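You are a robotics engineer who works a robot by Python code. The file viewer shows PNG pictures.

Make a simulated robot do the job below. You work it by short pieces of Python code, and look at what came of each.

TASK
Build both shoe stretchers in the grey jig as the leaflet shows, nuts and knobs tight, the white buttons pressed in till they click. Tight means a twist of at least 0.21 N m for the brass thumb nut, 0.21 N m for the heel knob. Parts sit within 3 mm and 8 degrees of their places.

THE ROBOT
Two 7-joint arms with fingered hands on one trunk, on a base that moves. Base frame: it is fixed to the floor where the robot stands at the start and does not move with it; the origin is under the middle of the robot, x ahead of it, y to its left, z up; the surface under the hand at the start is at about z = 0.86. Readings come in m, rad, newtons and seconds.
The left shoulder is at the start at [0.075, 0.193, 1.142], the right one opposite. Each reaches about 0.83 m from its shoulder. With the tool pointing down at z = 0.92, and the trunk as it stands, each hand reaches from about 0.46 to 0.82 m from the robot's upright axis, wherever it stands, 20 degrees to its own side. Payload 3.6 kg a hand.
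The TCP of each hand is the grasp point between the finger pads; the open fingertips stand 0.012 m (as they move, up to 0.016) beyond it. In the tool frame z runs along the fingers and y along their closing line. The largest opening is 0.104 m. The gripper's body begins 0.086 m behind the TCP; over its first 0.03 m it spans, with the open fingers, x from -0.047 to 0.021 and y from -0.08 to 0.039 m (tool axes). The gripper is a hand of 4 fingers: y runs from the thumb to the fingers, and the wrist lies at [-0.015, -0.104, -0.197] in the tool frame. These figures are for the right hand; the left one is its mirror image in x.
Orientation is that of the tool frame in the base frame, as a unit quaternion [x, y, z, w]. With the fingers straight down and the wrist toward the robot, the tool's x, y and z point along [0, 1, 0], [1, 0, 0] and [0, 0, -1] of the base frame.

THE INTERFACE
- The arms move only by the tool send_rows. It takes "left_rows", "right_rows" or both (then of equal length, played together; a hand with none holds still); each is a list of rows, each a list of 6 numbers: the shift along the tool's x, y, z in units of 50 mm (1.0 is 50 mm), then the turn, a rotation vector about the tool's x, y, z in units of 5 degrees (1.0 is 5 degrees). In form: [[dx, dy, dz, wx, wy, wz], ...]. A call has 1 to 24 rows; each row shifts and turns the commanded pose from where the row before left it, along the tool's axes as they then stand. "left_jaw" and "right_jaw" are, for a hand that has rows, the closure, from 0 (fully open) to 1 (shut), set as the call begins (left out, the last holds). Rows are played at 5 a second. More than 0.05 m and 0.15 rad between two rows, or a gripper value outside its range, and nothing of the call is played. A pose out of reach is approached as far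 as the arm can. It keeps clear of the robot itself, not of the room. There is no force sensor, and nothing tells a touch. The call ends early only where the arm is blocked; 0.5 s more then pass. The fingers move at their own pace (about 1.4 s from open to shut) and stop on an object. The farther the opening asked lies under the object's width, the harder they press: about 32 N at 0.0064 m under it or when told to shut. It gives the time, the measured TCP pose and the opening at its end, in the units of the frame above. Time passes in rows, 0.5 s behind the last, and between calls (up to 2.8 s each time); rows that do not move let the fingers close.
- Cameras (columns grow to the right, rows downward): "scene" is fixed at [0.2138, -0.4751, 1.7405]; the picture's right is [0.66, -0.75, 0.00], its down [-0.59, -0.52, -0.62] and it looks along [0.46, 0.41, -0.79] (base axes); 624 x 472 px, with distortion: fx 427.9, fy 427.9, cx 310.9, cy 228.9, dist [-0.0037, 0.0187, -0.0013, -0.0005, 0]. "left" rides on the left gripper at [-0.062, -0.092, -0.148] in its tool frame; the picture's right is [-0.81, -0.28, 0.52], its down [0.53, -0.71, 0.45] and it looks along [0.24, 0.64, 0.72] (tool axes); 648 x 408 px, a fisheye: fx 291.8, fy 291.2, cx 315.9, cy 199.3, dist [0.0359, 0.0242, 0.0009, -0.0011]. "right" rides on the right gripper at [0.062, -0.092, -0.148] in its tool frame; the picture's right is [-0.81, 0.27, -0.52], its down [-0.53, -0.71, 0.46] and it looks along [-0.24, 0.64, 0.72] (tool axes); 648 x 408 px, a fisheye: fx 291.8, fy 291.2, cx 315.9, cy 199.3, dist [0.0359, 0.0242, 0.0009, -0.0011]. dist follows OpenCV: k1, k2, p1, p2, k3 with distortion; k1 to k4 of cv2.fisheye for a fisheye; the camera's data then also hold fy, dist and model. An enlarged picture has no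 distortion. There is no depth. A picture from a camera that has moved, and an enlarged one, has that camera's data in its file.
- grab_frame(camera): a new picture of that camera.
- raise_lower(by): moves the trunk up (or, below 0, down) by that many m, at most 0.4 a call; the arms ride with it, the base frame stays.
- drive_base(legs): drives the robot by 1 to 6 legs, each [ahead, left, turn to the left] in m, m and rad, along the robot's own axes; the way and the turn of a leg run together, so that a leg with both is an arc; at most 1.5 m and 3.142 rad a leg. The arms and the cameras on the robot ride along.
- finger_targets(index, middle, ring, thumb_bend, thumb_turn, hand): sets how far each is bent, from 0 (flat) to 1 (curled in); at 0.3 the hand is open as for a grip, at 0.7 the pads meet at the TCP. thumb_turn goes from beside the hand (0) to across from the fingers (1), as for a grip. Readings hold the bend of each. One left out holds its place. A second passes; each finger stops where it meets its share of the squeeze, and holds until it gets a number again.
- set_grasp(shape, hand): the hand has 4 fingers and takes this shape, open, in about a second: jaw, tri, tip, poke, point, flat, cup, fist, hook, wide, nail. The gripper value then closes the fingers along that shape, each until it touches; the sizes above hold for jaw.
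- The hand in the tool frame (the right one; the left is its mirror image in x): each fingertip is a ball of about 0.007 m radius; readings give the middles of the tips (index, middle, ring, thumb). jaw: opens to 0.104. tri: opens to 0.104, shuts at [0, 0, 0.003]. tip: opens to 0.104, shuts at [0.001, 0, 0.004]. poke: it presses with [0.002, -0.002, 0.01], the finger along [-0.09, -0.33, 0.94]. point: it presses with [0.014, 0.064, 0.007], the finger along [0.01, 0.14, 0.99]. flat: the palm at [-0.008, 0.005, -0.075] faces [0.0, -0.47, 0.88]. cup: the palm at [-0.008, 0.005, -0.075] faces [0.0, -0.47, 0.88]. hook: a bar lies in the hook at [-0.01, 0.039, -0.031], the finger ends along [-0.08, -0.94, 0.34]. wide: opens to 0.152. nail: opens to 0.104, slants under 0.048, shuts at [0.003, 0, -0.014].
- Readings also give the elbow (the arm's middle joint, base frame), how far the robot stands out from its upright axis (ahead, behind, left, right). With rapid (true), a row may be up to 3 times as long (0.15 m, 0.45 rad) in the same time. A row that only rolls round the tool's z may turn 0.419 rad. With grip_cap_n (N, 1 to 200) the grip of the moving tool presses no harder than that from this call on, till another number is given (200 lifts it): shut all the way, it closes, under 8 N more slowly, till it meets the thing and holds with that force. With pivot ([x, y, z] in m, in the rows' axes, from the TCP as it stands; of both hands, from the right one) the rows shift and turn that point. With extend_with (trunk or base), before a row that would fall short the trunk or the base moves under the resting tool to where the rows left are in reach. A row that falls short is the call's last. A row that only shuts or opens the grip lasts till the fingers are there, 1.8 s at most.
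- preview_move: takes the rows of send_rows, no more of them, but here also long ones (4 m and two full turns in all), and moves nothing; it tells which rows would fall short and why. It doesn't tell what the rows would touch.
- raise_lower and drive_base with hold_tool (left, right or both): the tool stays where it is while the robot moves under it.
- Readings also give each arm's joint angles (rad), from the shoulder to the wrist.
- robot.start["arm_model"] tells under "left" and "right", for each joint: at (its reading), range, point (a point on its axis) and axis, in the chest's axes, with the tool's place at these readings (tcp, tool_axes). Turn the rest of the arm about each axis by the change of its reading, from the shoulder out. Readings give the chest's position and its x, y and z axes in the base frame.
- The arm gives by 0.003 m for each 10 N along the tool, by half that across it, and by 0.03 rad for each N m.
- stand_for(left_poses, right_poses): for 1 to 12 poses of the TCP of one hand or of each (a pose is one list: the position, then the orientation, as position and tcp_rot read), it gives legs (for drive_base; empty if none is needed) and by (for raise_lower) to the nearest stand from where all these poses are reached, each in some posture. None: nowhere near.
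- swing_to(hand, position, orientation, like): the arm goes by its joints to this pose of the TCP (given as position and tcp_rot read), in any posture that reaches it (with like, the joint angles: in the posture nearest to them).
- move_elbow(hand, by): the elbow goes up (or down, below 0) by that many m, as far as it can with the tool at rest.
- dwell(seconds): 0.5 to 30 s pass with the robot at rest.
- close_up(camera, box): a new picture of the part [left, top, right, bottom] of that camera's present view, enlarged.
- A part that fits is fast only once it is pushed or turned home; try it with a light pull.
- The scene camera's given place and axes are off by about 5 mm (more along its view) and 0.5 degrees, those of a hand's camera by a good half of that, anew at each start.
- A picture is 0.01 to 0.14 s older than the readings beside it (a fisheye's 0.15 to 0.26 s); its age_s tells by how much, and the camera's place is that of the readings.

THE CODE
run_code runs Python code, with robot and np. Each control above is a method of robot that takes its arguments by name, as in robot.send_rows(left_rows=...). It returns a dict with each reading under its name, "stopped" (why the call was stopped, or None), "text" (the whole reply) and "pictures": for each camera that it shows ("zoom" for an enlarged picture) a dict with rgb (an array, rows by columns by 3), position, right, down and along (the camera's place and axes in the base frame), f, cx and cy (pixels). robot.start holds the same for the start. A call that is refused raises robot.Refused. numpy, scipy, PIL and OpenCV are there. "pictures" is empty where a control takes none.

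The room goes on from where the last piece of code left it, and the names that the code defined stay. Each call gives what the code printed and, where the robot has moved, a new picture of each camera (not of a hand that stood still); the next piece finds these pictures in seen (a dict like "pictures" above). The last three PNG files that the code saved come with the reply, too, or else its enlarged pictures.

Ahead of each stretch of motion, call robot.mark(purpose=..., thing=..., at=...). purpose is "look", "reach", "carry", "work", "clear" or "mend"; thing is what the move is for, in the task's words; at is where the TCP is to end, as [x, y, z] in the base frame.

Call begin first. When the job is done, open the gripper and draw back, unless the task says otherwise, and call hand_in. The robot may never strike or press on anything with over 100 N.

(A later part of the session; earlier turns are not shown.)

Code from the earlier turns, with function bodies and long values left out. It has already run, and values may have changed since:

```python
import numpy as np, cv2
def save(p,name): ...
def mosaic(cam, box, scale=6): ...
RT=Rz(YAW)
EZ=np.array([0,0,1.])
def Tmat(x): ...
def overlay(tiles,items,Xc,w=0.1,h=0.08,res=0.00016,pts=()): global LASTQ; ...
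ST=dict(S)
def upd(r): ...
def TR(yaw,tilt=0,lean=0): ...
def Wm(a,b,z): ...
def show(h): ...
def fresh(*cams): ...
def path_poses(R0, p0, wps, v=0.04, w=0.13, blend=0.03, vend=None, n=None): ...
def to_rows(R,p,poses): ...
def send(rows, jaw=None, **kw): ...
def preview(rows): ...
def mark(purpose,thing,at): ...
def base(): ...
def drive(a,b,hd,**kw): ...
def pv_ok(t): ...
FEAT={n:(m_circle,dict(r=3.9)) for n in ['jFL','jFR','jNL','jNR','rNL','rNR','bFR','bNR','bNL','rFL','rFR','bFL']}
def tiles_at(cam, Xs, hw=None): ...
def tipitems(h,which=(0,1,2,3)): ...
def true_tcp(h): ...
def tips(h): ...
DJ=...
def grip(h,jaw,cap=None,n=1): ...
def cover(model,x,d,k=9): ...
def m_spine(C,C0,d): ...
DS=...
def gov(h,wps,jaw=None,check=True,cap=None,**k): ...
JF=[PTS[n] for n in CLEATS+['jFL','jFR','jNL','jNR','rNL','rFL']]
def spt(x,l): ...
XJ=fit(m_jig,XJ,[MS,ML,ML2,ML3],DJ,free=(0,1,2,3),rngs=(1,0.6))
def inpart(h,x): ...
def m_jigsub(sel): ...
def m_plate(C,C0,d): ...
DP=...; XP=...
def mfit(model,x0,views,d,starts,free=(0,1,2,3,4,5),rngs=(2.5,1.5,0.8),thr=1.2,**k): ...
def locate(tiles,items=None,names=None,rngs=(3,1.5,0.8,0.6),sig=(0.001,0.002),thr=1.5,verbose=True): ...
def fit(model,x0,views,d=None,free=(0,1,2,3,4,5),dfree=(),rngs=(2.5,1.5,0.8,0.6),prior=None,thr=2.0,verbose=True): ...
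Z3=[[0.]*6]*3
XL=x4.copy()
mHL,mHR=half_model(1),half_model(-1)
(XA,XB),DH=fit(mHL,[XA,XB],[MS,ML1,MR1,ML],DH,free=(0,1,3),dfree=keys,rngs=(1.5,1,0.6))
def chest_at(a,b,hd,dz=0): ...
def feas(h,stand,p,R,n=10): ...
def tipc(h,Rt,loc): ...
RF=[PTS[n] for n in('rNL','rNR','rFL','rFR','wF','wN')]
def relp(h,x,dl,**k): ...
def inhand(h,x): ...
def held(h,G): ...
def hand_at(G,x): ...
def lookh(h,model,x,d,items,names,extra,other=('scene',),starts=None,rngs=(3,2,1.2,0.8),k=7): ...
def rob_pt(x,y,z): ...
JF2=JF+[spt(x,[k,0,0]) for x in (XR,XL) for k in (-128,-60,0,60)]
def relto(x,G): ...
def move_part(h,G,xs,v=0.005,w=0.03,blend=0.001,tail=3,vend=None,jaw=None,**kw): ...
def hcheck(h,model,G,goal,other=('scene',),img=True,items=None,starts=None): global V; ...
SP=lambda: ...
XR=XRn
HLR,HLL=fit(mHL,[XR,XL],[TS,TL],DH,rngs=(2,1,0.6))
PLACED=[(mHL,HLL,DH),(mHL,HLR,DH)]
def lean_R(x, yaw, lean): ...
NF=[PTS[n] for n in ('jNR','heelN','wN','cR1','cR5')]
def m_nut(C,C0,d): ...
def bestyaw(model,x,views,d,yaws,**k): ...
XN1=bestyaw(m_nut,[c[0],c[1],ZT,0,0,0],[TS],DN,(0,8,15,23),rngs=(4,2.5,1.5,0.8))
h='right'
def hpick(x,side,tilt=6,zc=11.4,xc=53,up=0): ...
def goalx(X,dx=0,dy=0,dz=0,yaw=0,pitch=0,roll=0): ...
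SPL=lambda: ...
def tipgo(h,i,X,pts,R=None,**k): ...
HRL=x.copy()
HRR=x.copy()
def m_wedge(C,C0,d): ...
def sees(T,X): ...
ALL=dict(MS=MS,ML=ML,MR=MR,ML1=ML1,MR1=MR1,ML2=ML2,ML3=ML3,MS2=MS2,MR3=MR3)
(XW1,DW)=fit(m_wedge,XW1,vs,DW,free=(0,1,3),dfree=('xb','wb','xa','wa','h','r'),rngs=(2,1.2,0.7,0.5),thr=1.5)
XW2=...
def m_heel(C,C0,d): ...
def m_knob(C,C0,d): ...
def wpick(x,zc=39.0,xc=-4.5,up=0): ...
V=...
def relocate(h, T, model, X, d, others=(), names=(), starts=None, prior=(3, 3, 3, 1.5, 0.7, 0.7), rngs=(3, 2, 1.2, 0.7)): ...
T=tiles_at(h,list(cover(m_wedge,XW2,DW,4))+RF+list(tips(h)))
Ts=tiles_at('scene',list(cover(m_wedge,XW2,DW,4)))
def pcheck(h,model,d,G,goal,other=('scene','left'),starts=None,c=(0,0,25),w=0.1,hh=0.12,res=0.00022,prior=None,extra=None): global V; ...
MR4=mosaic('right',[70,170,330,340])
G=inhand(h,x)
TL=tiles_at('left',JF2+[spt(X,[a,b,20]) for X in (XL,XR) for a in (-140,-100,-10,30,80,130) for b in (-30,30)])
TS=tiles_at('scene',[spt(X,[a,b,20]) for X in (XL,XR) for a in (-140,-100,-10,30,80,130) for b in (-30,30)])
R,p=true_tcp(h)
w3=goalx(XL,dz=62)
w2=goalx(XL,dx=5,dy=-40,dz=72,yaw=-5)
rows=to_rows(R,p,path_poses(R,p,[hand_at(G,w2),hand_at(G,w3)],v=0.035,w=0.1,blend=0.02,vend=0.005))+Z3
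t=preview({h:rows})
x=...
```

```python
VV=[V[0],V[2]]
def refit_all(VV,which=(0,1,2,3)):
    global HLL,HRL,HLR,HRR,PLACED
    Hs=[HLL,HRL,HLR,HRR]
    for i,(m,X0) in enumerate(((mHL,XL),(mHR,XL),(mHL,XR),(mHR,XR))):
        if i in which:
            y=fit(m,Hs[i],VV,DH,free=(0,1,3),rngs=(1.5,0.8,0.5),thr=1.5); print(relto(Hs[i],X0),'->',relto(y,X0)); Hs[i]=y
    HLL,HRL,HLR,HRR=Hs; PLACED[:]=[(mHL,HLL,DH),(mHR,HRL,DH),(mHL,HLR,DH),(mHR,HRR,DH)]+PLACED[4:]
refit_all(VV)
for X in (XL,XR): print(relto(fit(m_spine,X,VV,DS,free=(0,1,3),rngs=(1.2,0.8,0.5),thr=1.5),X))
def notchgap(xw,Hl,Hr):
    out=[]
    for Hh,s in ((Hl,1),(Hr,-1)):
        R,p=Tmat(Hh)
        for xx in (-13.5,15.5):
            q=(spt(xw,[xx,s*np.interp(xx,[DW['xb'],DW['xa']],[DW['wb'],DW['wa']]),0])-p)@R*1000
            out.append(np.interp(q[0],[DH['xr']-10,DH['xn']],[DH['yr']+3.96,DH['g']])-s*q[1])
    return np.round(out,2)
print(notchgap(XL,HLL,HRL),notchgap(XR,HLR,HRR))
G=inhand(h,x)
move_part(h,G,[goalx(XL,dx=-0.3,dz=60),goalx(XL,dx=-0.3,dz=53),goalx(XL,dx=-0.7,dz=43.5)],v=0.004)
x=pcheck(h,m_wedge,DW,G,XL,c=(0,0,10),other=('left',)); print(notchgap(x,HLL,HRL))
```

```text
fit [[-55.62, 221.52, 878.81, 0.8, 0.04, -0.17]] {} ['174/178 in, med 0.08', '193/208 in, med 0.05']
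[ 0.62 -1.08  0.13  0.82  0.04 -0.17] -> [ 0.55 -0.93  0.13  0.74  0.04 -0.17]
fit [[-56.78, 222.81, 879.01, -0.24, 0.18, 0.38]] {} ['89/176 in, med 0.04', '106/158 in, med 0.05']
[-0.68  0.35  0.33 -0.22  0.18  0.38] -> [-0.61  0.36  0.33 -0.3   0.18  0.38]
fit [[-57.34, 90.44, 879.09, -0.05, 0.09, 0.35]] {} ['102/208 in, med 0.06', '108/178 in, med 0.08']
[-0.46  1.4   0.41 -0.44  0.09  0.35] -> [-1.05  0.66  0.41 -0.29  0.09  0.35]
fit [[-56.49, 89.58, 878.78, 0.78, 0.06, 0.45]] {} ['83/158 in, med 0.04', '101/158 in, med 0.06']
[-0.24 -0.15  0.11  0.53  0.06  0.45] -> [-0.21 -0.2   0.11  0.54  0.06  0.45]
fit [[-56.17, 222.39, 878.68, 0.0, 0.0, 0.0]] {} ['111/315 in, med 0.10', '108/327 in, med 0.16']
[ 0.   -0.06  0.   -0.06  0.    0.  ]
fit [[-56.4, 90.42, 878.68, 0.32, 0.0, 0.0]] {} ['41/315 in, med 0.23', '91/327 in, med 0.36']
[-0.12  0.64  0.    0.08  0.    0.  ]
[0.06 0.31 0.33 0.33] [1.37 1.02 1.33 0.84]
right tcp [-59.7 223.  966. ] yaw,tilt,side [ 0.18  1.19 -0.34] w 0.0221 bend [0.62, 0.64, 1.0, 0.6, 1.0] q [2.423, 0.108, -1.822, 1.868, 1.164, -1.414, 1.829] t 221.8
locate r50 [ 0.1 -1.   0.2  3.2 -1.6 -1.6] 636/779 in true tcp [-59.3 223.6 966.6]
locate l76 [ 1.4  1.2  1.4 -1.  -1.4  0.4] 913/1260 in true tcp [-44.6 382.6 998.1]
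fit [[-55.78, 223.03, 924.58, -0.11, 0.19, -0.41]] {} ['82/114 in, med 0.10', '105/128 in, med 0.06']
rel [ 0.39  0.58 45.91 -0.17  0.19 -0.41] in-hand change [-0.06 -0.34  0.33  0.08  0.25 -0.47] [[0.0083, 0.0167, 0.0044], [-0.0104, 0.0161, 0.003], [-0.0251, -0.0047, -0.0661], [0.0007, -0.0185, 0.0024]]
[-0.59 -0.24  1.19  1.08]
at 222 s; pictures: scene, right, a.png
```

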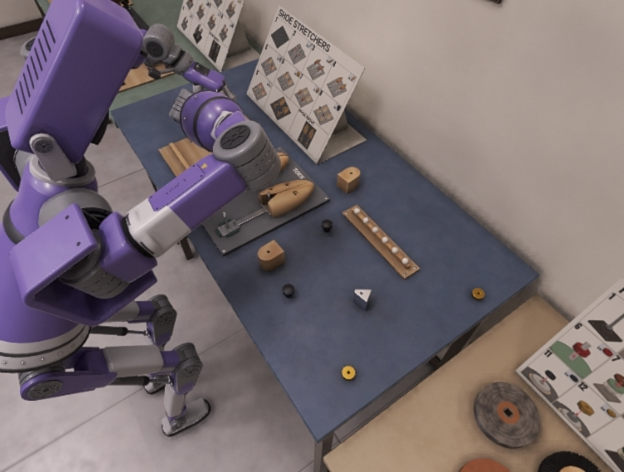

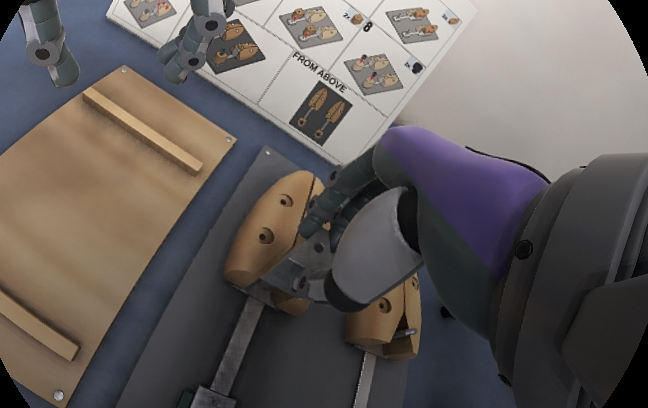

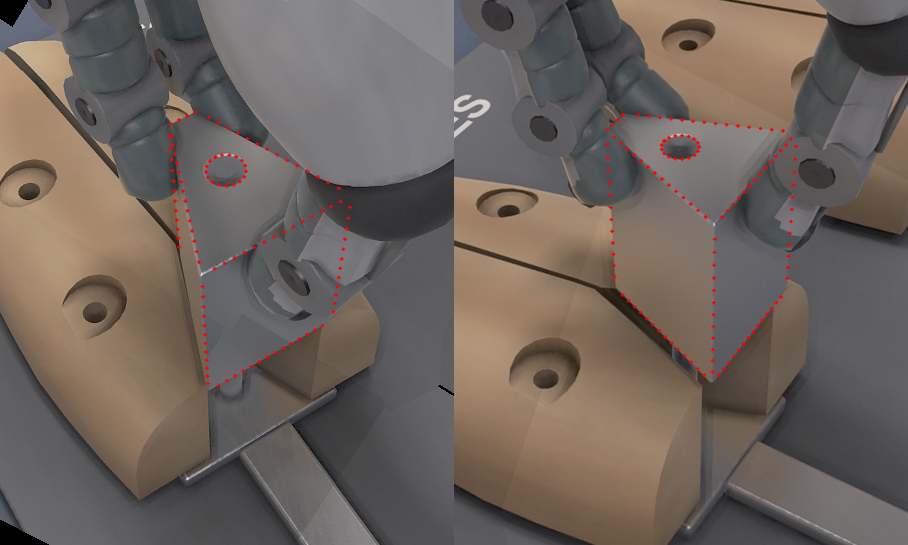

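```python
G=inhand(h,x)
move_part(h,G,[goalx(XL,dx=-0.9,dy=-0.15,dz=44),goalx(XL,dx=-0.9,dy=-0.15,dz=30)],v=0.003)
x=pcheck(h,m_wedge,DW,G,XL,c=(0,0,20),other=('left',),starts=[np.r_[0,0,dz,0,0,0] for dz in (0,3,6,9)]); print(notchgap(x,HLL,HRL))
```

```text
right tcp [-63.3 221.2 948.3] yaw,tilt,side [ 0.6   1.18 -0.35] w 0.0216 bend [0.62, 0.63, 1.0, 0.61, 1.0] q [2.391, 0.106, -1.848, 1.885, 1.117, -1.403, 1.857] t 224.1
locate r51 [ 0.9 -1.2  1.   0.2  0.5 -0.1] 555/698 in true tcp [-61.3 222.  948.5]
locate l77 [ 1.1  0.7  1.4 -1.1 -0.7  1.5] 745/1086 in true tcp [-43.9 382.4 998.5]
fit [[-56.84, 222.82, 907.31, 0.44, 1.01, 2.16]] {} ['85/114 in, med 0.08', '95/128 in, med 0.08']
rel [-0.67  0.37 28.64  0.37  1.01  2.16] in-hand change [0.9  1.31 0.84 0.14 0.86 2.51] [[0.0083, 0.0167, 0.0044], [-0.0104, 0.0161, 0.003], [-0.0251, -0.0047, -0.0661], [0.0004, -0.0172, 0.0018]]
[0.16 0.19 1.08 1.28]
at 224 s; pictures: scene, right, a.png
```

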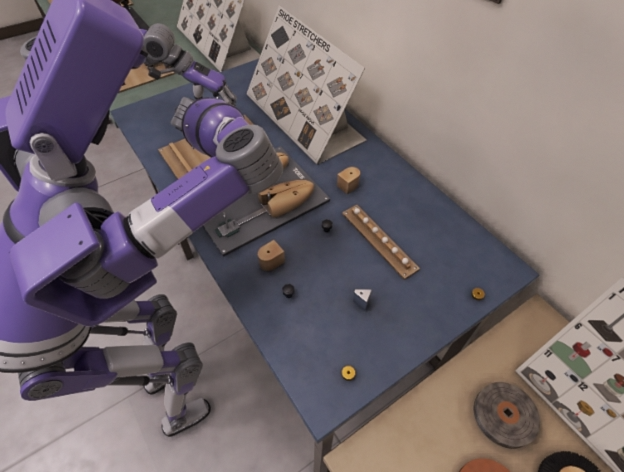

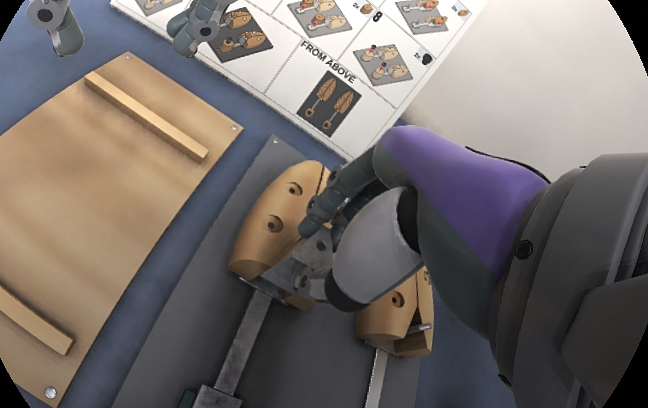

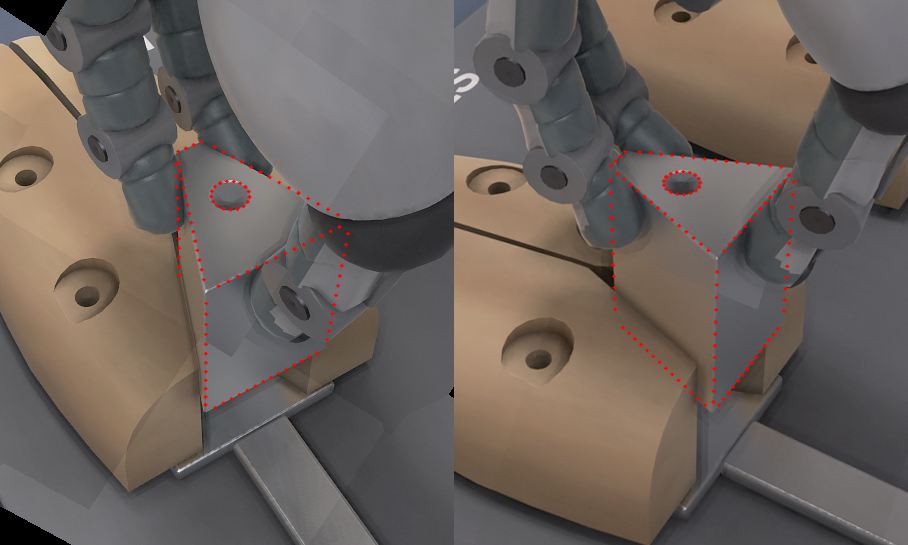

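```python
R,p=true_tcp(h); RX=Tmat(XL)[0]
rows=to_rows(R,p,path_poses(R,p,[(p+RX@np.array([0,0.0009,-0.004]),None),(p+RX@np.array([0,0.0009,-0.021]),None)],v=0.004,blend=0.002))+Z3[:1]
send({h:rows}); fresh(h); show(h)
grip(h,0.58,n=3)
G=inhand(h,goalx(XL))
x=pcheck(h,m_wedge,DW,G,XL,c=(0,0,35),other=('left',),starts=[np.r_[0,0,dz,0,0,0] for dz in (0,3,6,9)]); print(notchgap(x,HLL,HRL),inpart(h,XL))
```

```text
right tcp [-61.2 220.8 927.7] yaw,tilt,side [ 0.6   1.35 -0.33] w 0.0216 bend [0.62, 0.64, 1.0, 0.61, 1.0] q [2.349, 0.096, -1.876, 1.88, 1.068, -1.395, 1.881] t 225.8
right tcp [-62.  222.8 927.9] yaw,tilt,side [ 0.59  1.09 -0.28] w 0.0443 bend [0.53, 0.53, 0.95, 0.52, 1.0] q [2.349, 0.096, -1.876, 1.88, 1.068, -1.393, 1.881] t 227.2
[[0.0094, 0.0289, 0.0041], [-0.0092, 0.0295, 0.0041], [-0.0254, -0.0076, -0.056], [-0.0001, -0.03, 0.003]]
locate r53 [ 0.2 -1.4  0.5  1.3  0.5 -1.7] 543/727 in true tcp [-61.5 222.8 927.1]
locate l78 [ 1.1  0.9  1.5 -0.7 -0.8  1.4] 703/1112 in true tcp [-44.  382.4 998.3]
fit [[-56.27, 222.45, 878.8, 0.68, 0.13, -0.53]] {} ['72/114 in, med 0.06', '94/128 in, med 0.08']
rel [-0.09 -0.    0.12  0.62  0.13 -0.53] in-hand change [-1.74 -0.43 -0.42  0.52  0.18 -0.47] [[0.0094, 0.0289, 0.0041], [-0.0092, 0.0295, 0.0041], [-0.0254, -0.0076, -0.056], [-0.0001, -0.03, 0.003]]
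[0.3  0.19 0.16 0.52] [[ 23.5  10.   44.8]
 [ 24.3  -8.5  45. ]
 [-13.9 -24.7 104.4]
 [-35.3  -0.   44.7]]
at 227 s; pictures: scene, right, a.png
```

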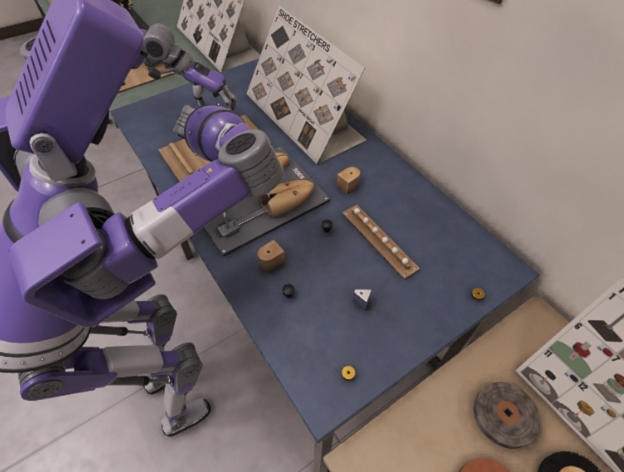

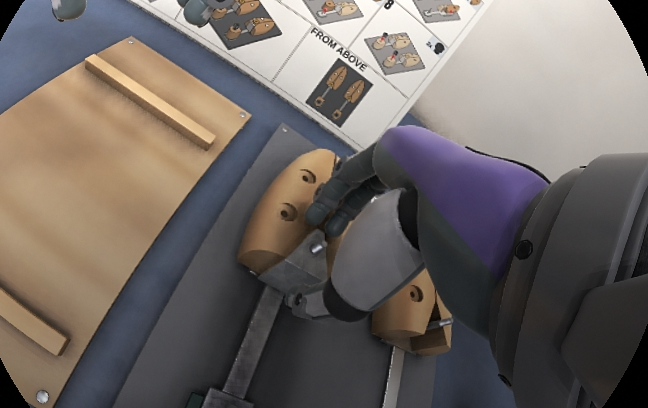

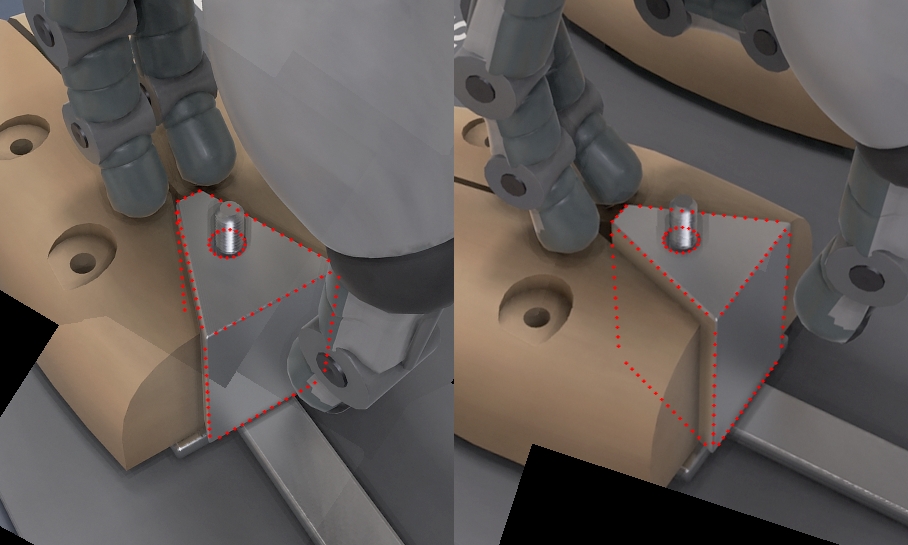

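```python
WL=x.copy(); PLACED.append((m_wedge,WL,DW)); FEAT.pop('wF',None)
pg,Rg=wpick(XW1,xc=-4.6); ph,_=wpick(XW1,xc=-4.6,up=27)
R,p=true_tcp(h)
wp=[(p+EZ*0.04,None),(Wm(-45,0,975),TR(62)),(ph+EZ*0.022+RT@np.array([0,0.02,0]),TR(117)),(ph,Rg)]
rows=to_rows(R,p,path_poses(R,p,wp,v=0.042,w=0.14,blend=0.025,vend=0.008))+Z3
t=preview({h:rows}); print(len(rows),t,feas(h,base(),pg,Rg))
if pv_ok(t):
    mark('reach','steel wedge',pg)
    send({h:rows}); fresh(h,'scene'); show(h)
    T=tiles_at(h,list(cover(m_wedge,XW1,DW,4))+RF+NF+JF+list(tips(h)))
    NM=lambda: [n for n in FEAT if n[0] in 'jr' or n in('heelN','heelF')]
    locate(T,SP(),NM(),rngs=(4,2.5,1.5,0.8))
    y=relocate(h,T,m_wedge,XW1,DW,others=SP(),names=NM()); print(relto(y,XW1)); print(inpart(h,XW1))
    Ts=tiles_at('scene',list(cover(m_wedge,XW1,DW,4))+list(tips(h)))
    save(np.hstack([overlay(v,[(m_wedge,XW1,DW)]+tipitems(h,(0,1,3)),spt(XW1,[0,0,45]),0.1,0.1,0.00016) for v in (T,Ts)]),'a.png')
```

```text
22 every row is in reach
right fingertips at the last pose, as now bent (base frame): [[0.628, -0.231, 0.928], [0.645, -0.225, 0.928], [0.672, -0.254, 0.988], [0.655, -0.284, 0.929]] [ 2.2   0.82 -2.08  0.7   2.42 -1.81 -2.32]
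right tcp [ -27.6 -271.1  932.3] yaw,tilt,side [122.93   0.13   0.09] w 0.0443 bend [0.53, 0.53, 0.95, 0.52, 1.0] q [2.136, 0.857, -1.731, 0.721, 2.194, -1.922, -2.21] t 232.4
locate r54 [ 0.2 -0.7  0.3  0.1 -2.  -0.5] 419/755 in true tcp [ -27.5 -270.6  932.6]
fit [[-28.07, -266.98, 860.98, 123.11, 0.85, 0.73]] {} ['77/114 in, med 0.05']
locate r54 [ 0.2 -1.1  1.2 -0.4 -1.2 -1.1] 529/916 in true tcp [ -27.8 -269.9  932.2]
[-0.51  0.32 -0.82 -0.14  0.85  0.73]
[[ 25.9  10.9  66.4]
 [ 26.4  -7.7  66.4]
 [-11.  -23.8 126.3]
 [-33.1   1.8  67.3]]
at 232 s; pictures: scene, right, a.png
```

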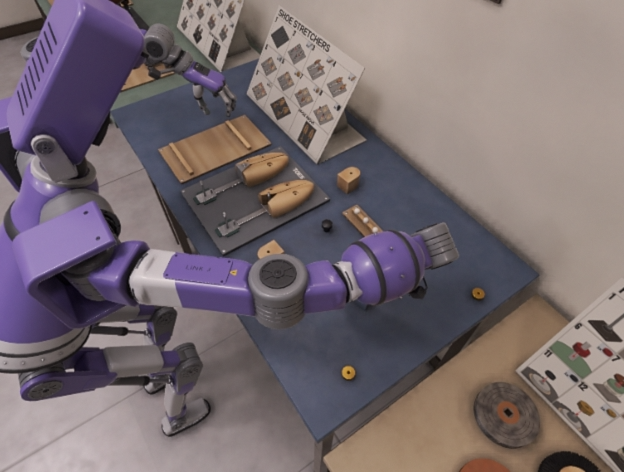

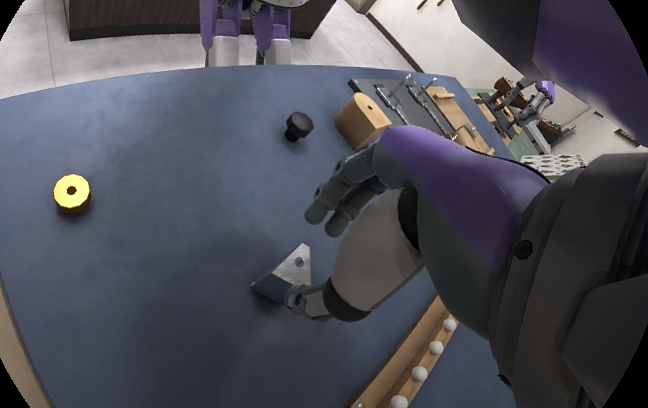

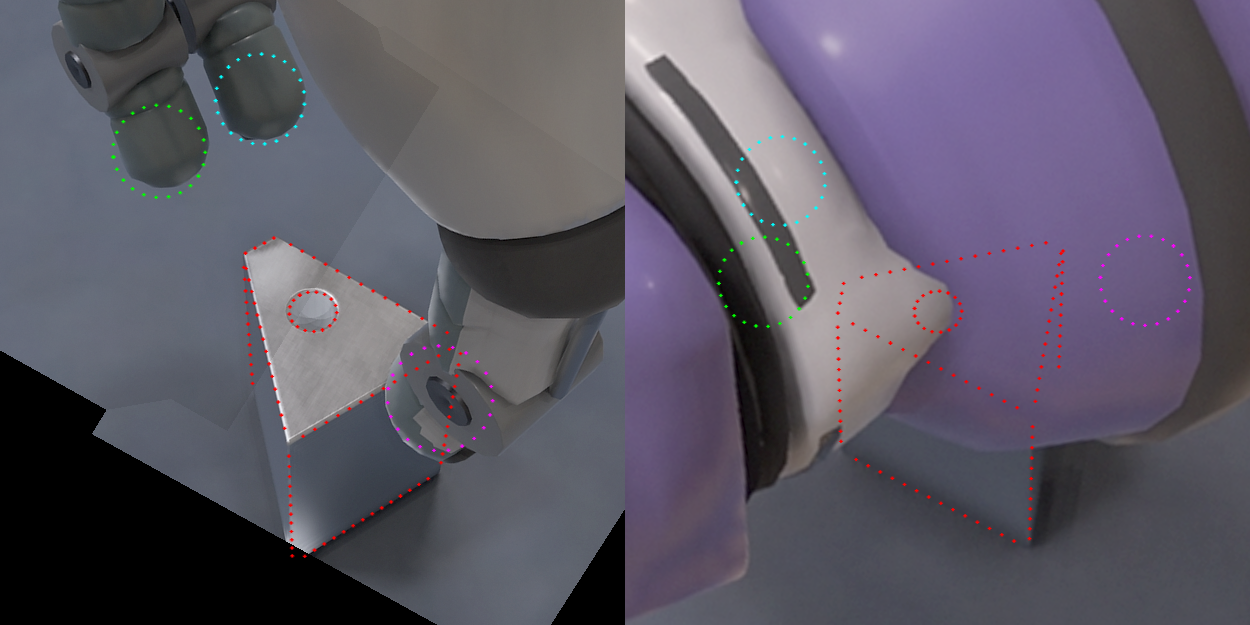

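```python
MR5=tiles_at(h,[spt(XN1,[a,b,7]) for a in (-14,14) for b in (-14,14)]); ALL['MR5']=MR5
print(inpart(h,y))
relp(h,XW1,[-0.6,-1.7,-27.7],v=0.010,hold=1)
grip(h,1.0,cap=16)
T=tiles_at(h,list(cover(m_wedge,XW1,DW,4))+RF+NF+JF+list(tips(h))); FEAT.pop('wN',None)
locate(T,SP(),NM(),rngs=(4,2.5,1.5,0.8))
x=mfit(m_wedge,XW1,[T],DW,[np.r_[dx*np.cos(2.15),dx*np.sin(2.15),dz,0,0,0] for dx in (-4,-2,0,2) for dz in (-2,0)],prior=[3,3,2,2,1,1],rngs=(3,2,1.2,0.7)); print(relto(x,XW1),inpart(h,x))
save(overlay(T,[(m_wedge,x,DW)]+tipitems(h,(0,1,3)),spt(x,[0,0,35]),0.1,0.1,0.00016),'a.png')
```

```text
[[ 25.4  11.5  67.5]
 [ 25.9  -7.1  67.7]
 [-12.3 -22.5 127.3]
 [-33.6   2.2  67.6]]
right tcp [ -25.2 -270.2  905. ] yaw,tilt,side [122.93   0.26   0.19] w 0.0443 bend [0.53, 0.53, 0.95, 0.52, 1.0] q [2.096, 0.834, -1.785, 0.686, 2.225, -1.871, -2.26] t 233.7
right tcp [ -24.9 -270.1  904.2] yaw,tilt,side [122.93   0.15   0.21] w 0.0208 bend [0.64, 0.64, 0.95, 0.56, 1.0] q [2.098, 0.834, -1.784, 0.688, 2.225, -1.871, -2.258] t 235.0
[[0.0089, 0.0133, 0.0043], [-0.0088, 0.013, 0.0043], [-0.0254, -0.0076, -0.056], [-0.0003, -0.0267, 0.003]]
locate r56 [ 1.1 -0.3 -1.3 -1.  -0.7  0.3] 547/972 in true tcp [ -25.5 -270.7  905.2]
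fit [[-25.44, -268.73, 859.31, 122.63, -0.56, 0.21]] {} ['74/114 in, med 0.07']
[-3.41 -0.92 -2.49 -0.62 -0.56  0.21] [[ 12.1  10.3  41.5]
 [ 11.9  -7.4  41.5]
 [ -8.3 -24.1 101.9]
 [-27.9   0.9  43. ]]
at 235 s; pictures: scene, right, a.png
```

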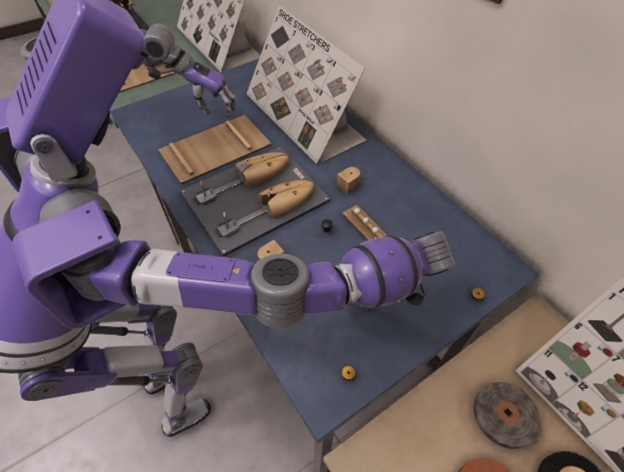

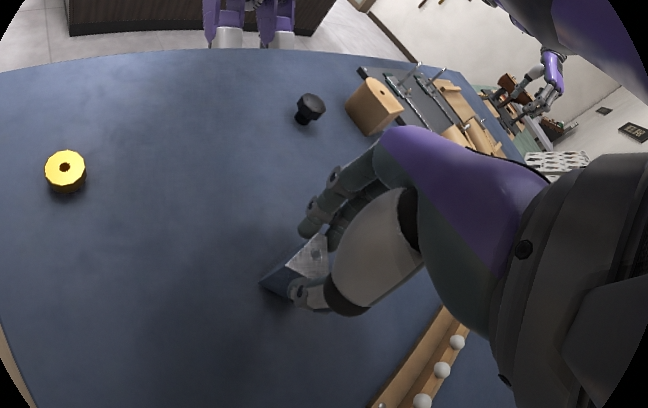

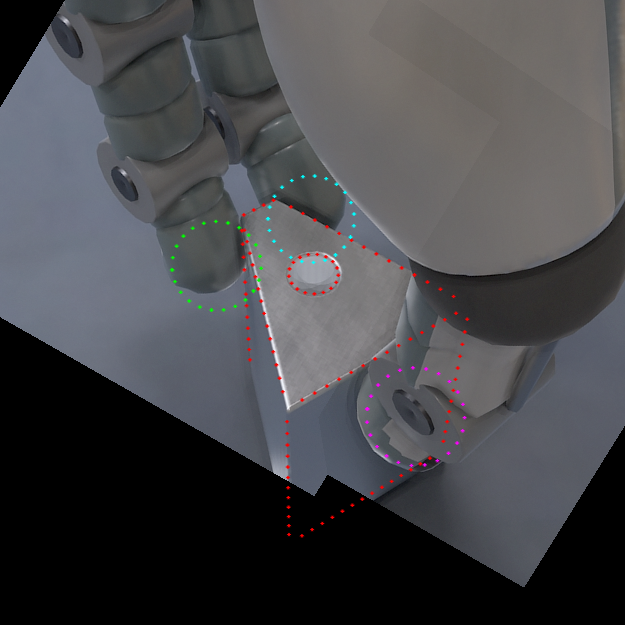

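```python
upd(robot.dwell(seconds=0.5)); fresh(h); show(h); print(ST['right_fingertips'])
T=tiles_at(h,list(cover(m_wedge,XW1,DW,2))+[spt(XW1,[-25,20,0]),spt(XW1,[-30,0,0])]+RF+NF+JF+list(tips(h)))
locate(T,SP(),NM(),rngs=(4,2.5,1.5,0.8))
x=mfit(m_wedge,XW1,[T],DW,[np.r_[dx*np.cos(2.15),dx*np.sin(2.15),dz,0,0,0] for dx in (-6,-4,-2,0,2) for dz in (-2,0)],prior=[3,3,2,2,1,1],rngs=(3,2,1.2,0.7)); print(relto(x,XW1),inpart(h,x))
save(overlay(T,[(m_wedge,x,DW)]+tipitems(h,(0,1,3)),spt(x,[0,0,35]),0.1,0.1,0.00013),'a.png')
```

```text
right tcp [ -25.  -270.2  904.5] yaw,tilt,side [122.93   0.15   0.21] w 0.0148 bend [0.67, 0.68, 0.95, 0.55, 1.0] q [2.098, 0.834, -1.784, 0.688, 2.225, -1.871, -2.258] t 235.5
[[0.0096, 0.0078, 0.0049], [-0.0093, 0.0091, 0.005], [-0.0254, -0.0076, -0.056], [0.0001, -0.0306, 0.003]]
locate r57 [ 1.2 -0.3 -1.4 -0.9 -0.6  0.1] 550/973 in true tcp [ -25.5 -270.7  905.5]
fit [[-22.81, -274.99, 861.13, 123.49, 0.6, 0.7]] {} ['78/114 in, med 0.07']
[-10.09   0.31  -0.67   0.24   0.6    0.7 ] [[ 12.6   9.9  39.6]
 [ 13.7  -9.   39.7]
 [ -4.1 -24.4 100.6]
 [-25.9   0.9  41. ]]
at 236 s; pictures: scene, right, a.png
```

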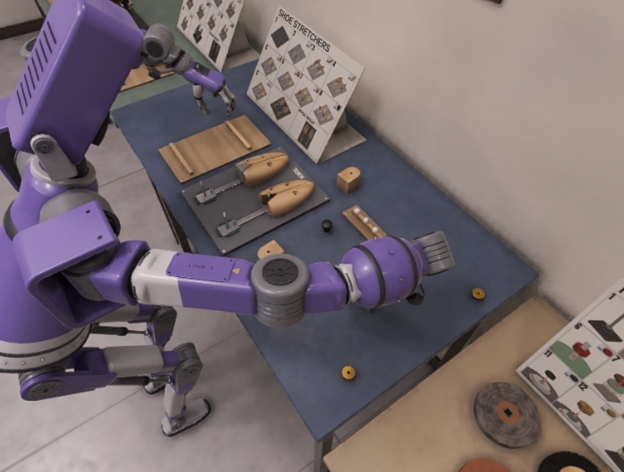

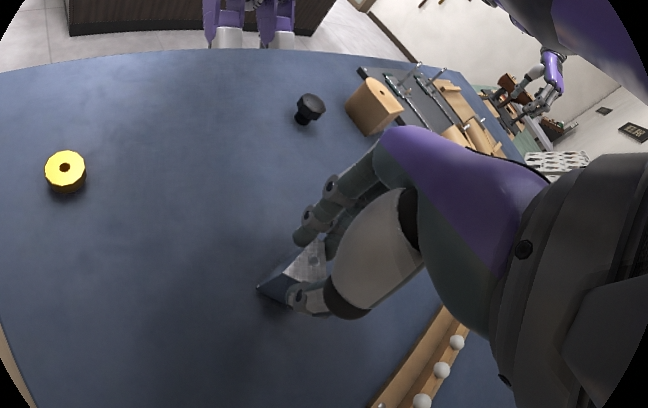

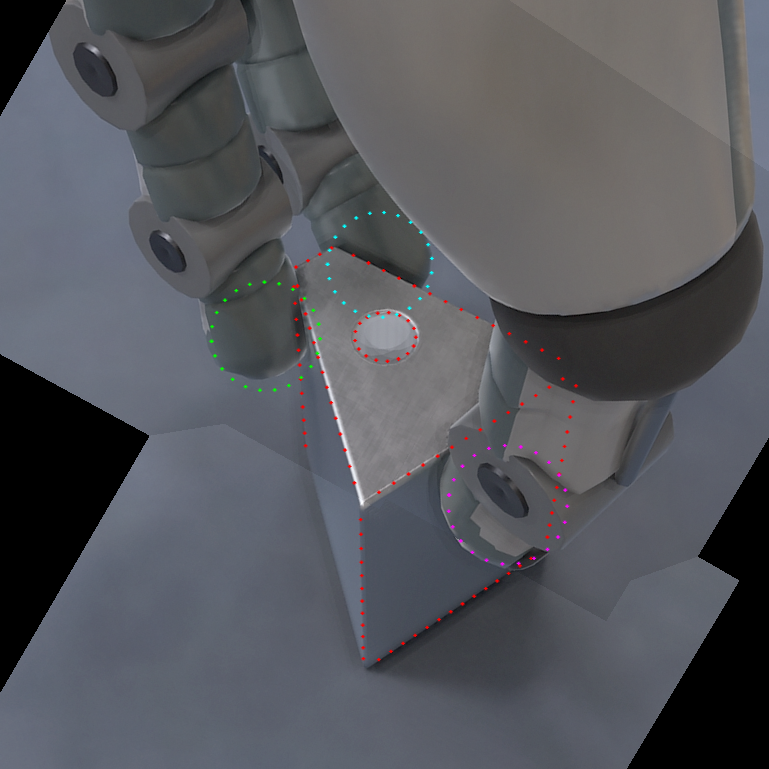

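```python
r=upd(robot.dwell(seconds=1.0)); fresh(h); show(h); print(ST['right_fingertips']); print(r['text'][:1500])
T=tiles_at(h,list(cover(m_wedge,x,DW,2))+[spt(x,[-25,20,0]),spt(x,[-30,0,0])]+RF+NF+JF+list(tips(h)))
locate(T,SP(),NM(),rngs=(4,2.5,1.5,0.8))
x=mfit(m_wedge,x,[T],DW,[np.r_[dx*np.cos(2.15),dx*np.sin(2.15),dz,0,0,0] for dx in (-6,-3,0,3,6,9) for dz in (0,)],prior=[3,3,2,2,1,1],rngs=(3,2,1.2,0.7)); print(relto(x,XW1),inpart(h,x))
save(overlay(T,[(m_wedge,x,DW)]+tipitems(h,(0,1,3)),spt(x,[0,0,35]),0.1,0.1,0.00013),'a.png')
```

```text
right tcp [ -24.6 -270.   904.1] yaw,tilt,side [122.93   0.24   0.08] w 0.0119 bend [0.66, 0.68, 1.0, 0.58, 1.0] q [2.098, 0.834, -1.784, 0.686, 2.227, -1.871, -2.26] t 236.5
[[0.0109, 0.0089, 0.0049], [-0.0093, 0.0091, 0.005], [-0.0251, -0.0057, -0.0637], [0.0007, -0.0246, 0.0029]]
time: 236.5
left_position: [0.7921, 0.3802, 0.9982]
left_tcp_rot: [0.952, 0.304, 0.015, 0.043]
left_width: 0.0456
left_shape: tri
left_bend: [0.52, 0.53, 0.95, 0.53, 1.0]
left_fingertips: [[-0.0093, 0.0294, 0.0036], [0.0098, 0.0294, 0.0041], [0.0253, -0.0071, -0.055], [0.0008, -0.0313, 0.0038]]
left_joint angles: [2.075, 1.367, -1.4, 2.007, 1.676, -0.974, -0.07]
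left_elbow: [0.5339, 0.6909, 1.1446]
right_position: [0.649, -0.2554, 0.9041]
right_tcp_rot: [-0.161, 0.987, 0.002, -0.001]
right_width: 0.0119
right_shape: tri
right_bend: [0.66, 0.68, 1.0, 0.58, 1.0]
right_fingertips: [[0.0109, 0.0089, 0.0049], [-0.0093, 0.0091, 0.005], [-0.0251, -0.0057, -0.0637], [0.0007, -0.0246, 0.0029]]
right_joint angles: [2.098, 0.834, -1.784, 0.686, 2.227, -1.871, -2.26]
right_elbow: [0.4436, -0.2104, 1.1361]
trunk travel left (down, up): [-0.376, 0.161]
robot x, y, heading: [0.2489, 0.2581, -0.246]
stands out: [0.636, 0.266, 0.559, 0.551]
chest position: [0.3053, 0.2424, 1.1521]
chest axes: [[0.8379, -0.215, -0.5017], [0.2485, 0.9686, -0.0001], [0.486, -0.1246, 0.865]]
locate r58 [ 1.  -0.4 -1.5 -0.9 -1.2  0.5] 553/981 in true tcp [ -25.4 -270.8  905.2]
fit [[-24.33, -273.11, 861.14, 124.27, 1.27, 1.14]] {} ['82/114 in, med 0.08']
[-7.68  0.55 -0.66  1.02  1.27  1.14] [[ 10.8  11.1  39.2]
 [ 10.5  -9.1  39.5]
 [ -6.5 -23.4 108. ]
 [-23.    1.7  40.5]]
at 237 s; pictures: scene, right, a.png
```

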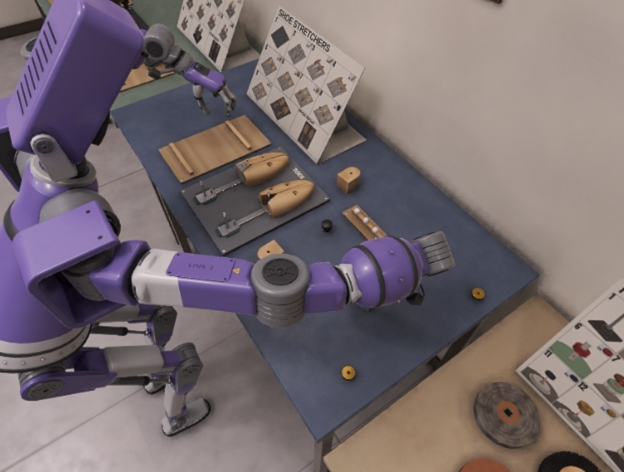

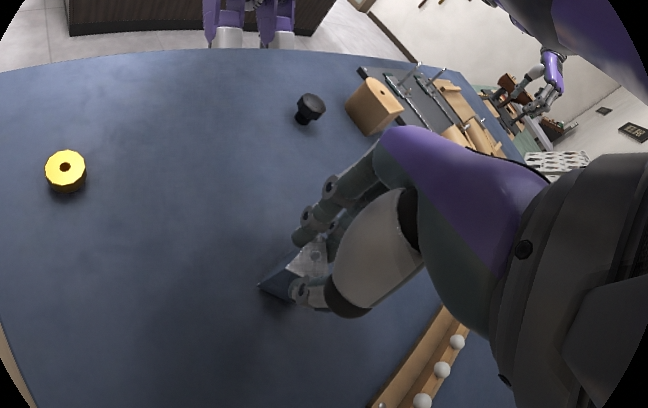

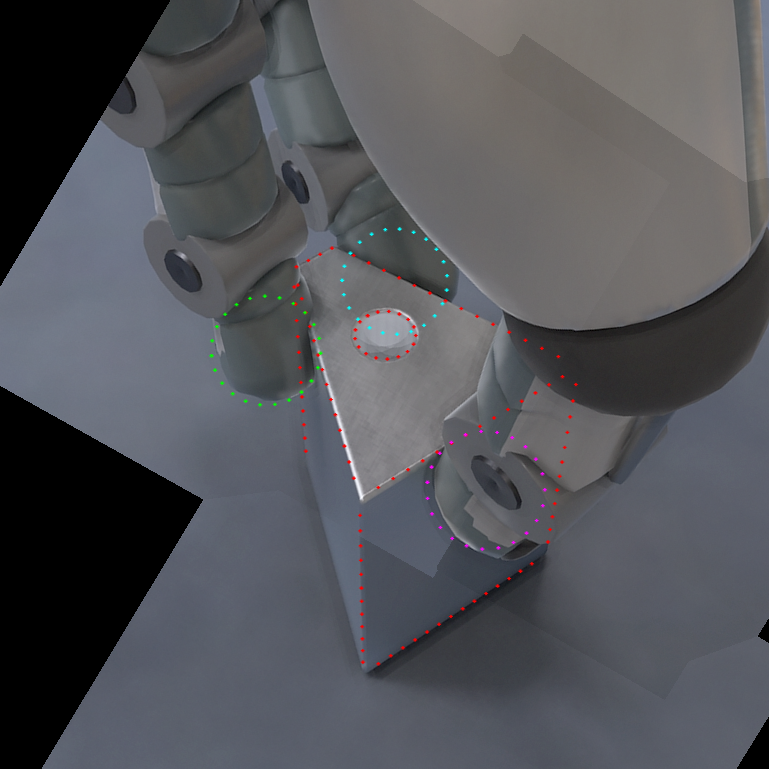

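```python
G=inhand(h,x); R,p=true_tcp(h)
w3=goalx(XR,dz=62); w2=goalx(XR,dx=3,dy=-25,dz=72,yaw=8)
wp=[(p+EZ*0.035+RT@np.array([0,0.005,0]),None),(Wm(-30,-130,985),TR(75)),hand_at(G,w2),hand_at(G,w3)]
rows=to_rows(R,p,path_poses(R,p,wp,v=0.03,w=0.12,blend=0.02,vend=0.005))+Z3
t=preview({h:rows}); print(len(rows),t)
if pv_ok(t):
    mark('carry','steel wedge',hand_at(G,goalx(XR,dz=8))[0])
    send({h:rows}); fresh(h); show(h)
    x=pcheck(h,m_wedge,DW,G,XR,c=(0,0,10),other=('left',),starts=[np.r_[dx,0,dz,0,0,0] for dz in (0,-2) for dx in (-2,0,2)])
    refit_all(V,(2,3)); print(relto(fit(m_spine,XR,V,DS,free=(0,1,3),rngs=(1.2,0.8,0.5),thr=1.5),XR))
```

```text
25 every row is in reach
right fingertips at the last pose, as now bent (base frame): [[0.719, 0.11, 0.978], [0.714, 0.09, 0.979], [0.693, 0.081, 1.047], [0.683, 0.108, 0.979]]
right tcp [-57.2  90.3 982.2] yaw,tilt,side [-1.02  1.69 -1.  ] w 0.0118 bend [0.66, 0.68, 1.0, 0.58, 1.0] q [2.487, 0.534, -1.857, 2.169, 1.121, -1.393, 1.721] t 241.9
locate r59 [ 0.7 -1.2  0.8 -0.9 -4.2  1. ] 884/1177 in true tcp [-55.9  91.  982.8]
locate l79 [ 1.   0.7  1.5 -1.2 -0.9  1.8] 1048/1444 in true tcp [-44.  382.4 998.4]
fit [[-58.53, 92.95, 939.76, 1.53, 0.53, 2.05]] {} ['94/128 in, med 0.09', '87/128 in, med 0.11']
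rel [-2.23  3.17 61.08  1.29  0.53  2.05] in-hand change [-1.18  2.51  1.08  1.08  0.65  2.07] [[0.0109, 0.0089, 0.0049], [-0.0093, 0.0091, 0.005], [-0.0248, -0.0039, -0.0665], [-0.0004, -0.0235, 0.0028]]
fit [[-57.31, 90.27, 879.09, -0.1, 0.09, 0.35]] {} ['151/178 in, med 0.08', '175/178 in, med 0.10']
[-1.05  0.66  0.41 -0.29  0.09  0.35] -> [-1.03  0.49  0.41 -0.34  0.09  0.35]
fit [[-56.42, 89.53, 878.78, 0.7, 0.06, 0.45]] {} ['87/158 in, med 0.06', '108/158 in, med 0.05']
[-0.21 -0.2   0.11  0.54  0.06  0.45] -> [-0.14 -0.25  0.11  0.46  0.06  0.45]
fit [[-56.22, 90.07, 878.68, 0.39, 0.0, 0.0]] {} ['117/315 in, med 0.12', '86/327 in, med 0.36']
[0.07 0.29 0.   0.15 0.   0.  ]
at 242 s; pictures: scene, right, a.png
```

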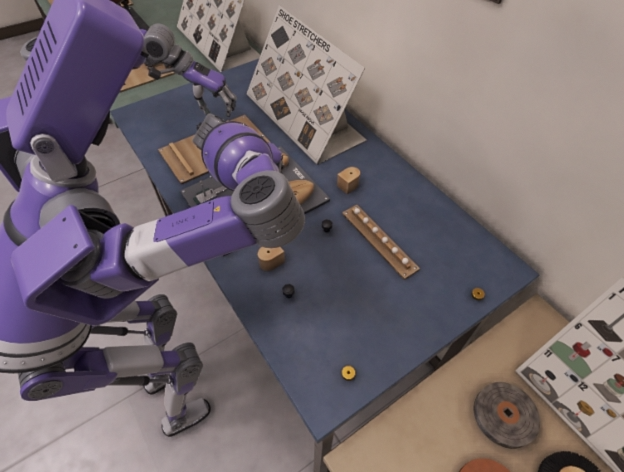

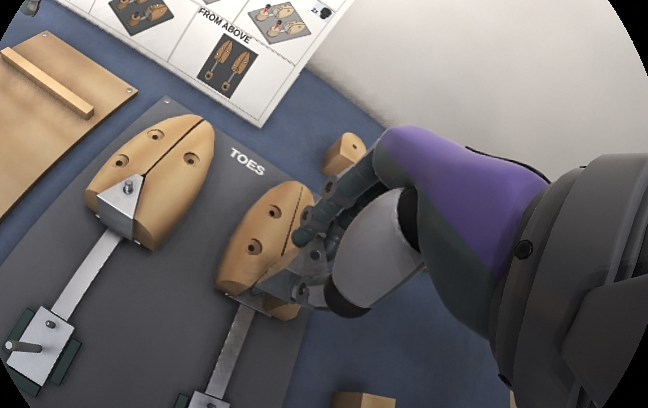

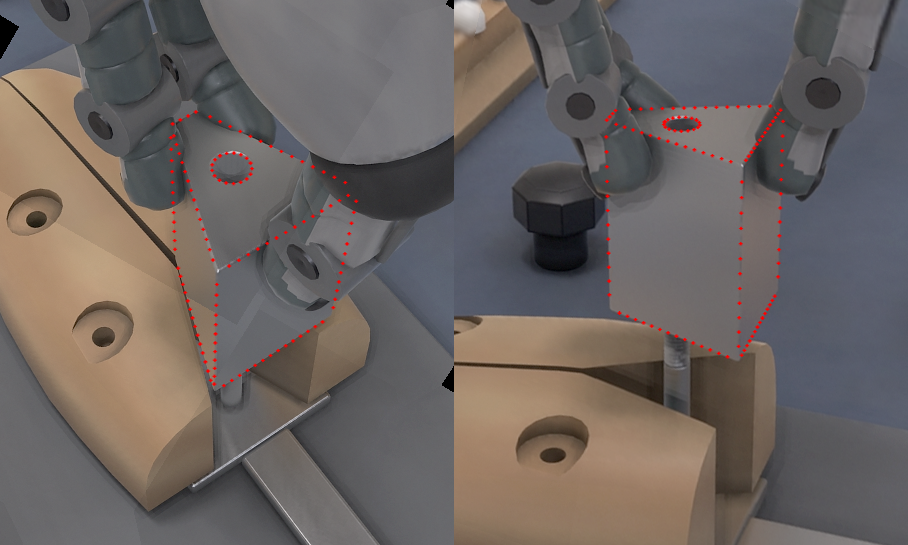

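```python
G=inhand(h,x)
move_part(h,G,[goalx(XR,dx=-0.3,dy=0.3,dz=60.5),goalx(XR,dx=-0.3,dy=0.3,dz=53),goalx(XR,dx=-0.4,dy=0.3,dz=45)],v=0.003)
x=pcheck(h,m_wedge,DW,G,XR,c=(0,0,10),other=('left',),starts=[np.r_[0,0,dz,0,0,0] for dz in (0,4,8,12)]); print(notchgap(x,HLR,HRR))
```

```text
right tcp [-55.2  88.  968.2] yaw,tilt,side [-2.29  2.7  -3.29] w 0.0118 bend [0.66, 0.68, 1.0, 0.58, 1.0] q [2.463, 0.499, -1.885, 2.166, 1.077, -1.431, 1.761] t 244.4
locate r60 [-0.3 -0.8  1.2  0.1 -1.   0.4] 880/1160 in true tcp [-54.5  88.6 967.9]
locate l80 [ 1.   0.7  1.3 -1.1 -1.   1.6] 1049/1425 in true tcp [-44.1 382.4 998.4]
fit [[-56.44, 89.14, 924.84, 0.37, -0.11, 0.08]] {} ['94/128 in, med 0.07', '87/128 in, med 0.11']
rel [-0.16 -0.64 46.17  0.13 -0.11  0.08] in-hand change [0.07 0.18 0.01 0.21 0.15 0.22] [[0.0109, 0.0089, 0.0049], [-0.0093, 0.0091, 0.005], [-0.0248, -0.0039, -0.0665], [-0.0004, -0.0235, 0.0028]]
[1.72 1.26 1.15 0.78]
at 244 s; pictures: scene, right, a.png
```

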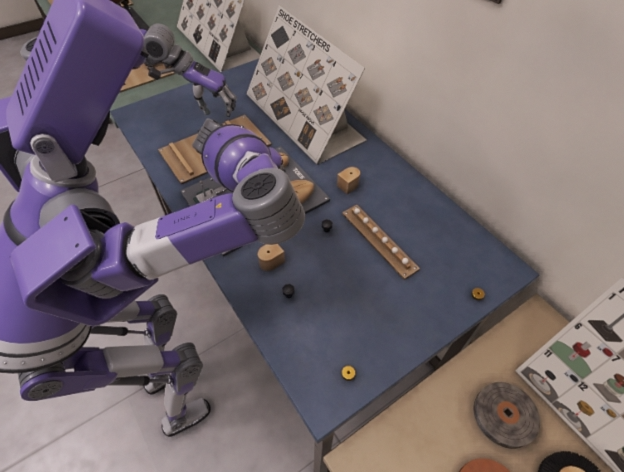

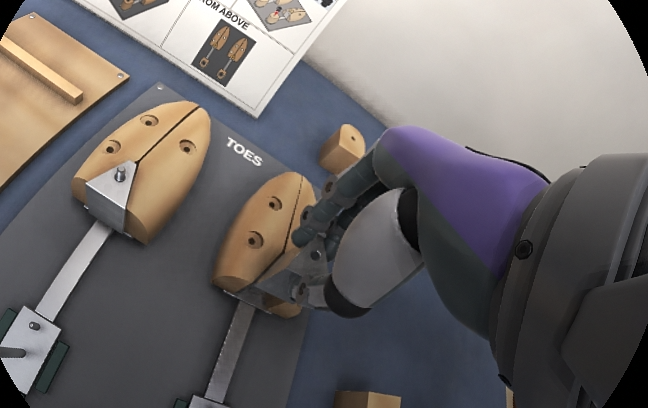

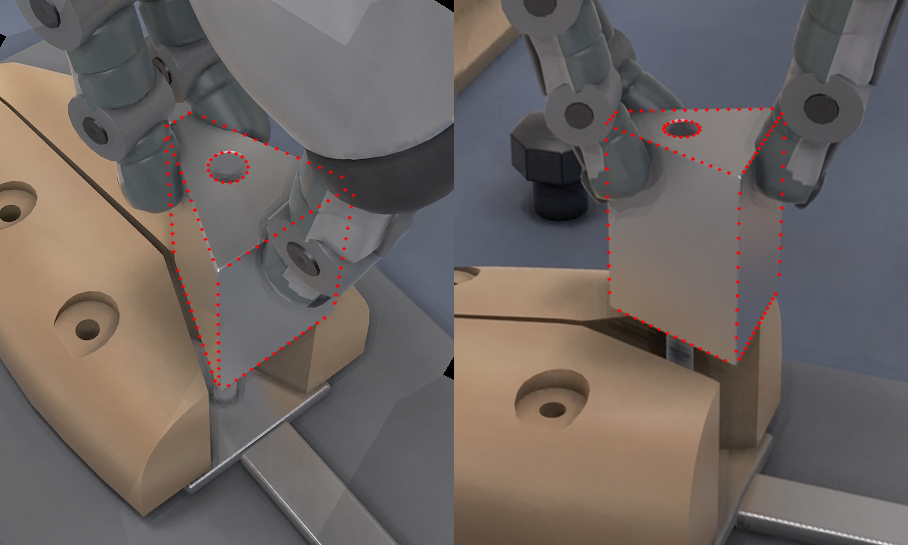

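```python
G=inhand(h,x)
move_part(h,G,[goalx(XR,dx=-0.2,dy=-0.1,dz=42),goalx(XR,dx=-0.2,dy=-0.1,dz=8.5)],v=0.005,tail=1)
grip(h,0.58,n=3)
G=inhand(h,goalx(XR))
x=pcheck(h,m_wedge,DW,G,XR,c=(0,0,35),other=('left',),starts=[np.r_[0,0,dz,0,0,0] for dz in (0,3,6,9)]); print(notchgap(x,HLR,HRR),inpart(h,XR))
```

```text
right tcp [-55.8  89.7 929.4] yaw,tilt,side [-2.29  2.7  -3.29] w 0.0116 bend [0.66, 0.68, 1.0, 0.58, 1.0] q [2.391, 0.476, -1.948, 2.161, 0.97, -1.408, 1.822] t 246.8
right tcp [-55.9  89.7 929. ] yaw,tilt,side [-2.3   2.51 -3.15] w 0.0445 bend [0.53, 0.53, 0.95, 0.53, 1.0] q [2.391, 0.475, -1.948, 2.161, 0.97, -1.408, 1.822] t 248.1
[[0.0084, 0.029, 0.0035], [-0.0085, 0.0296, 0.0042], [-0.0246, -0.0072, -0.0552], [0.0002, -0.0297, 0.003]]
locate r62 [ 0.3 -1.8  1.   1.4 -4.   0.2] 683/995 in true tcp [-54.   89.6 928.1]
locate l81 [ 1.   0.7  1.5 -1.3 -0.6  1.2] 894/1369 in true tcp [-44.  382.4 998.4]
fit [[-54.57, 89.33, 878.64, -3.43, 0.08, -0.01]] {} ['84/114 in, med 0.08', '95/128 in, med 0.11']
rel [ 1.71 -0.46 -0.04 -3.67  0.08 -0.01] in-hand change [-0.32 -1.68 -0.04 -3.81  0.02 -0.19] [[0.0084, 0.029, 0.0035], [-0.0085, 0.0296, 0.0042], [-0.0246, -0.0072, -0.0552], [0.0002, -0.0297, 0.003]]
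[-0.22  1.54  1.49 -1.1 ] [[ 31.7   6.8  46.8]
 [ 31.6 -10.2  47. ]
 [ -8.3 -21.5 105.5]
 [-27.3   1.1  45.2]]
at 248 s; pictures: scene, right, a.png
```

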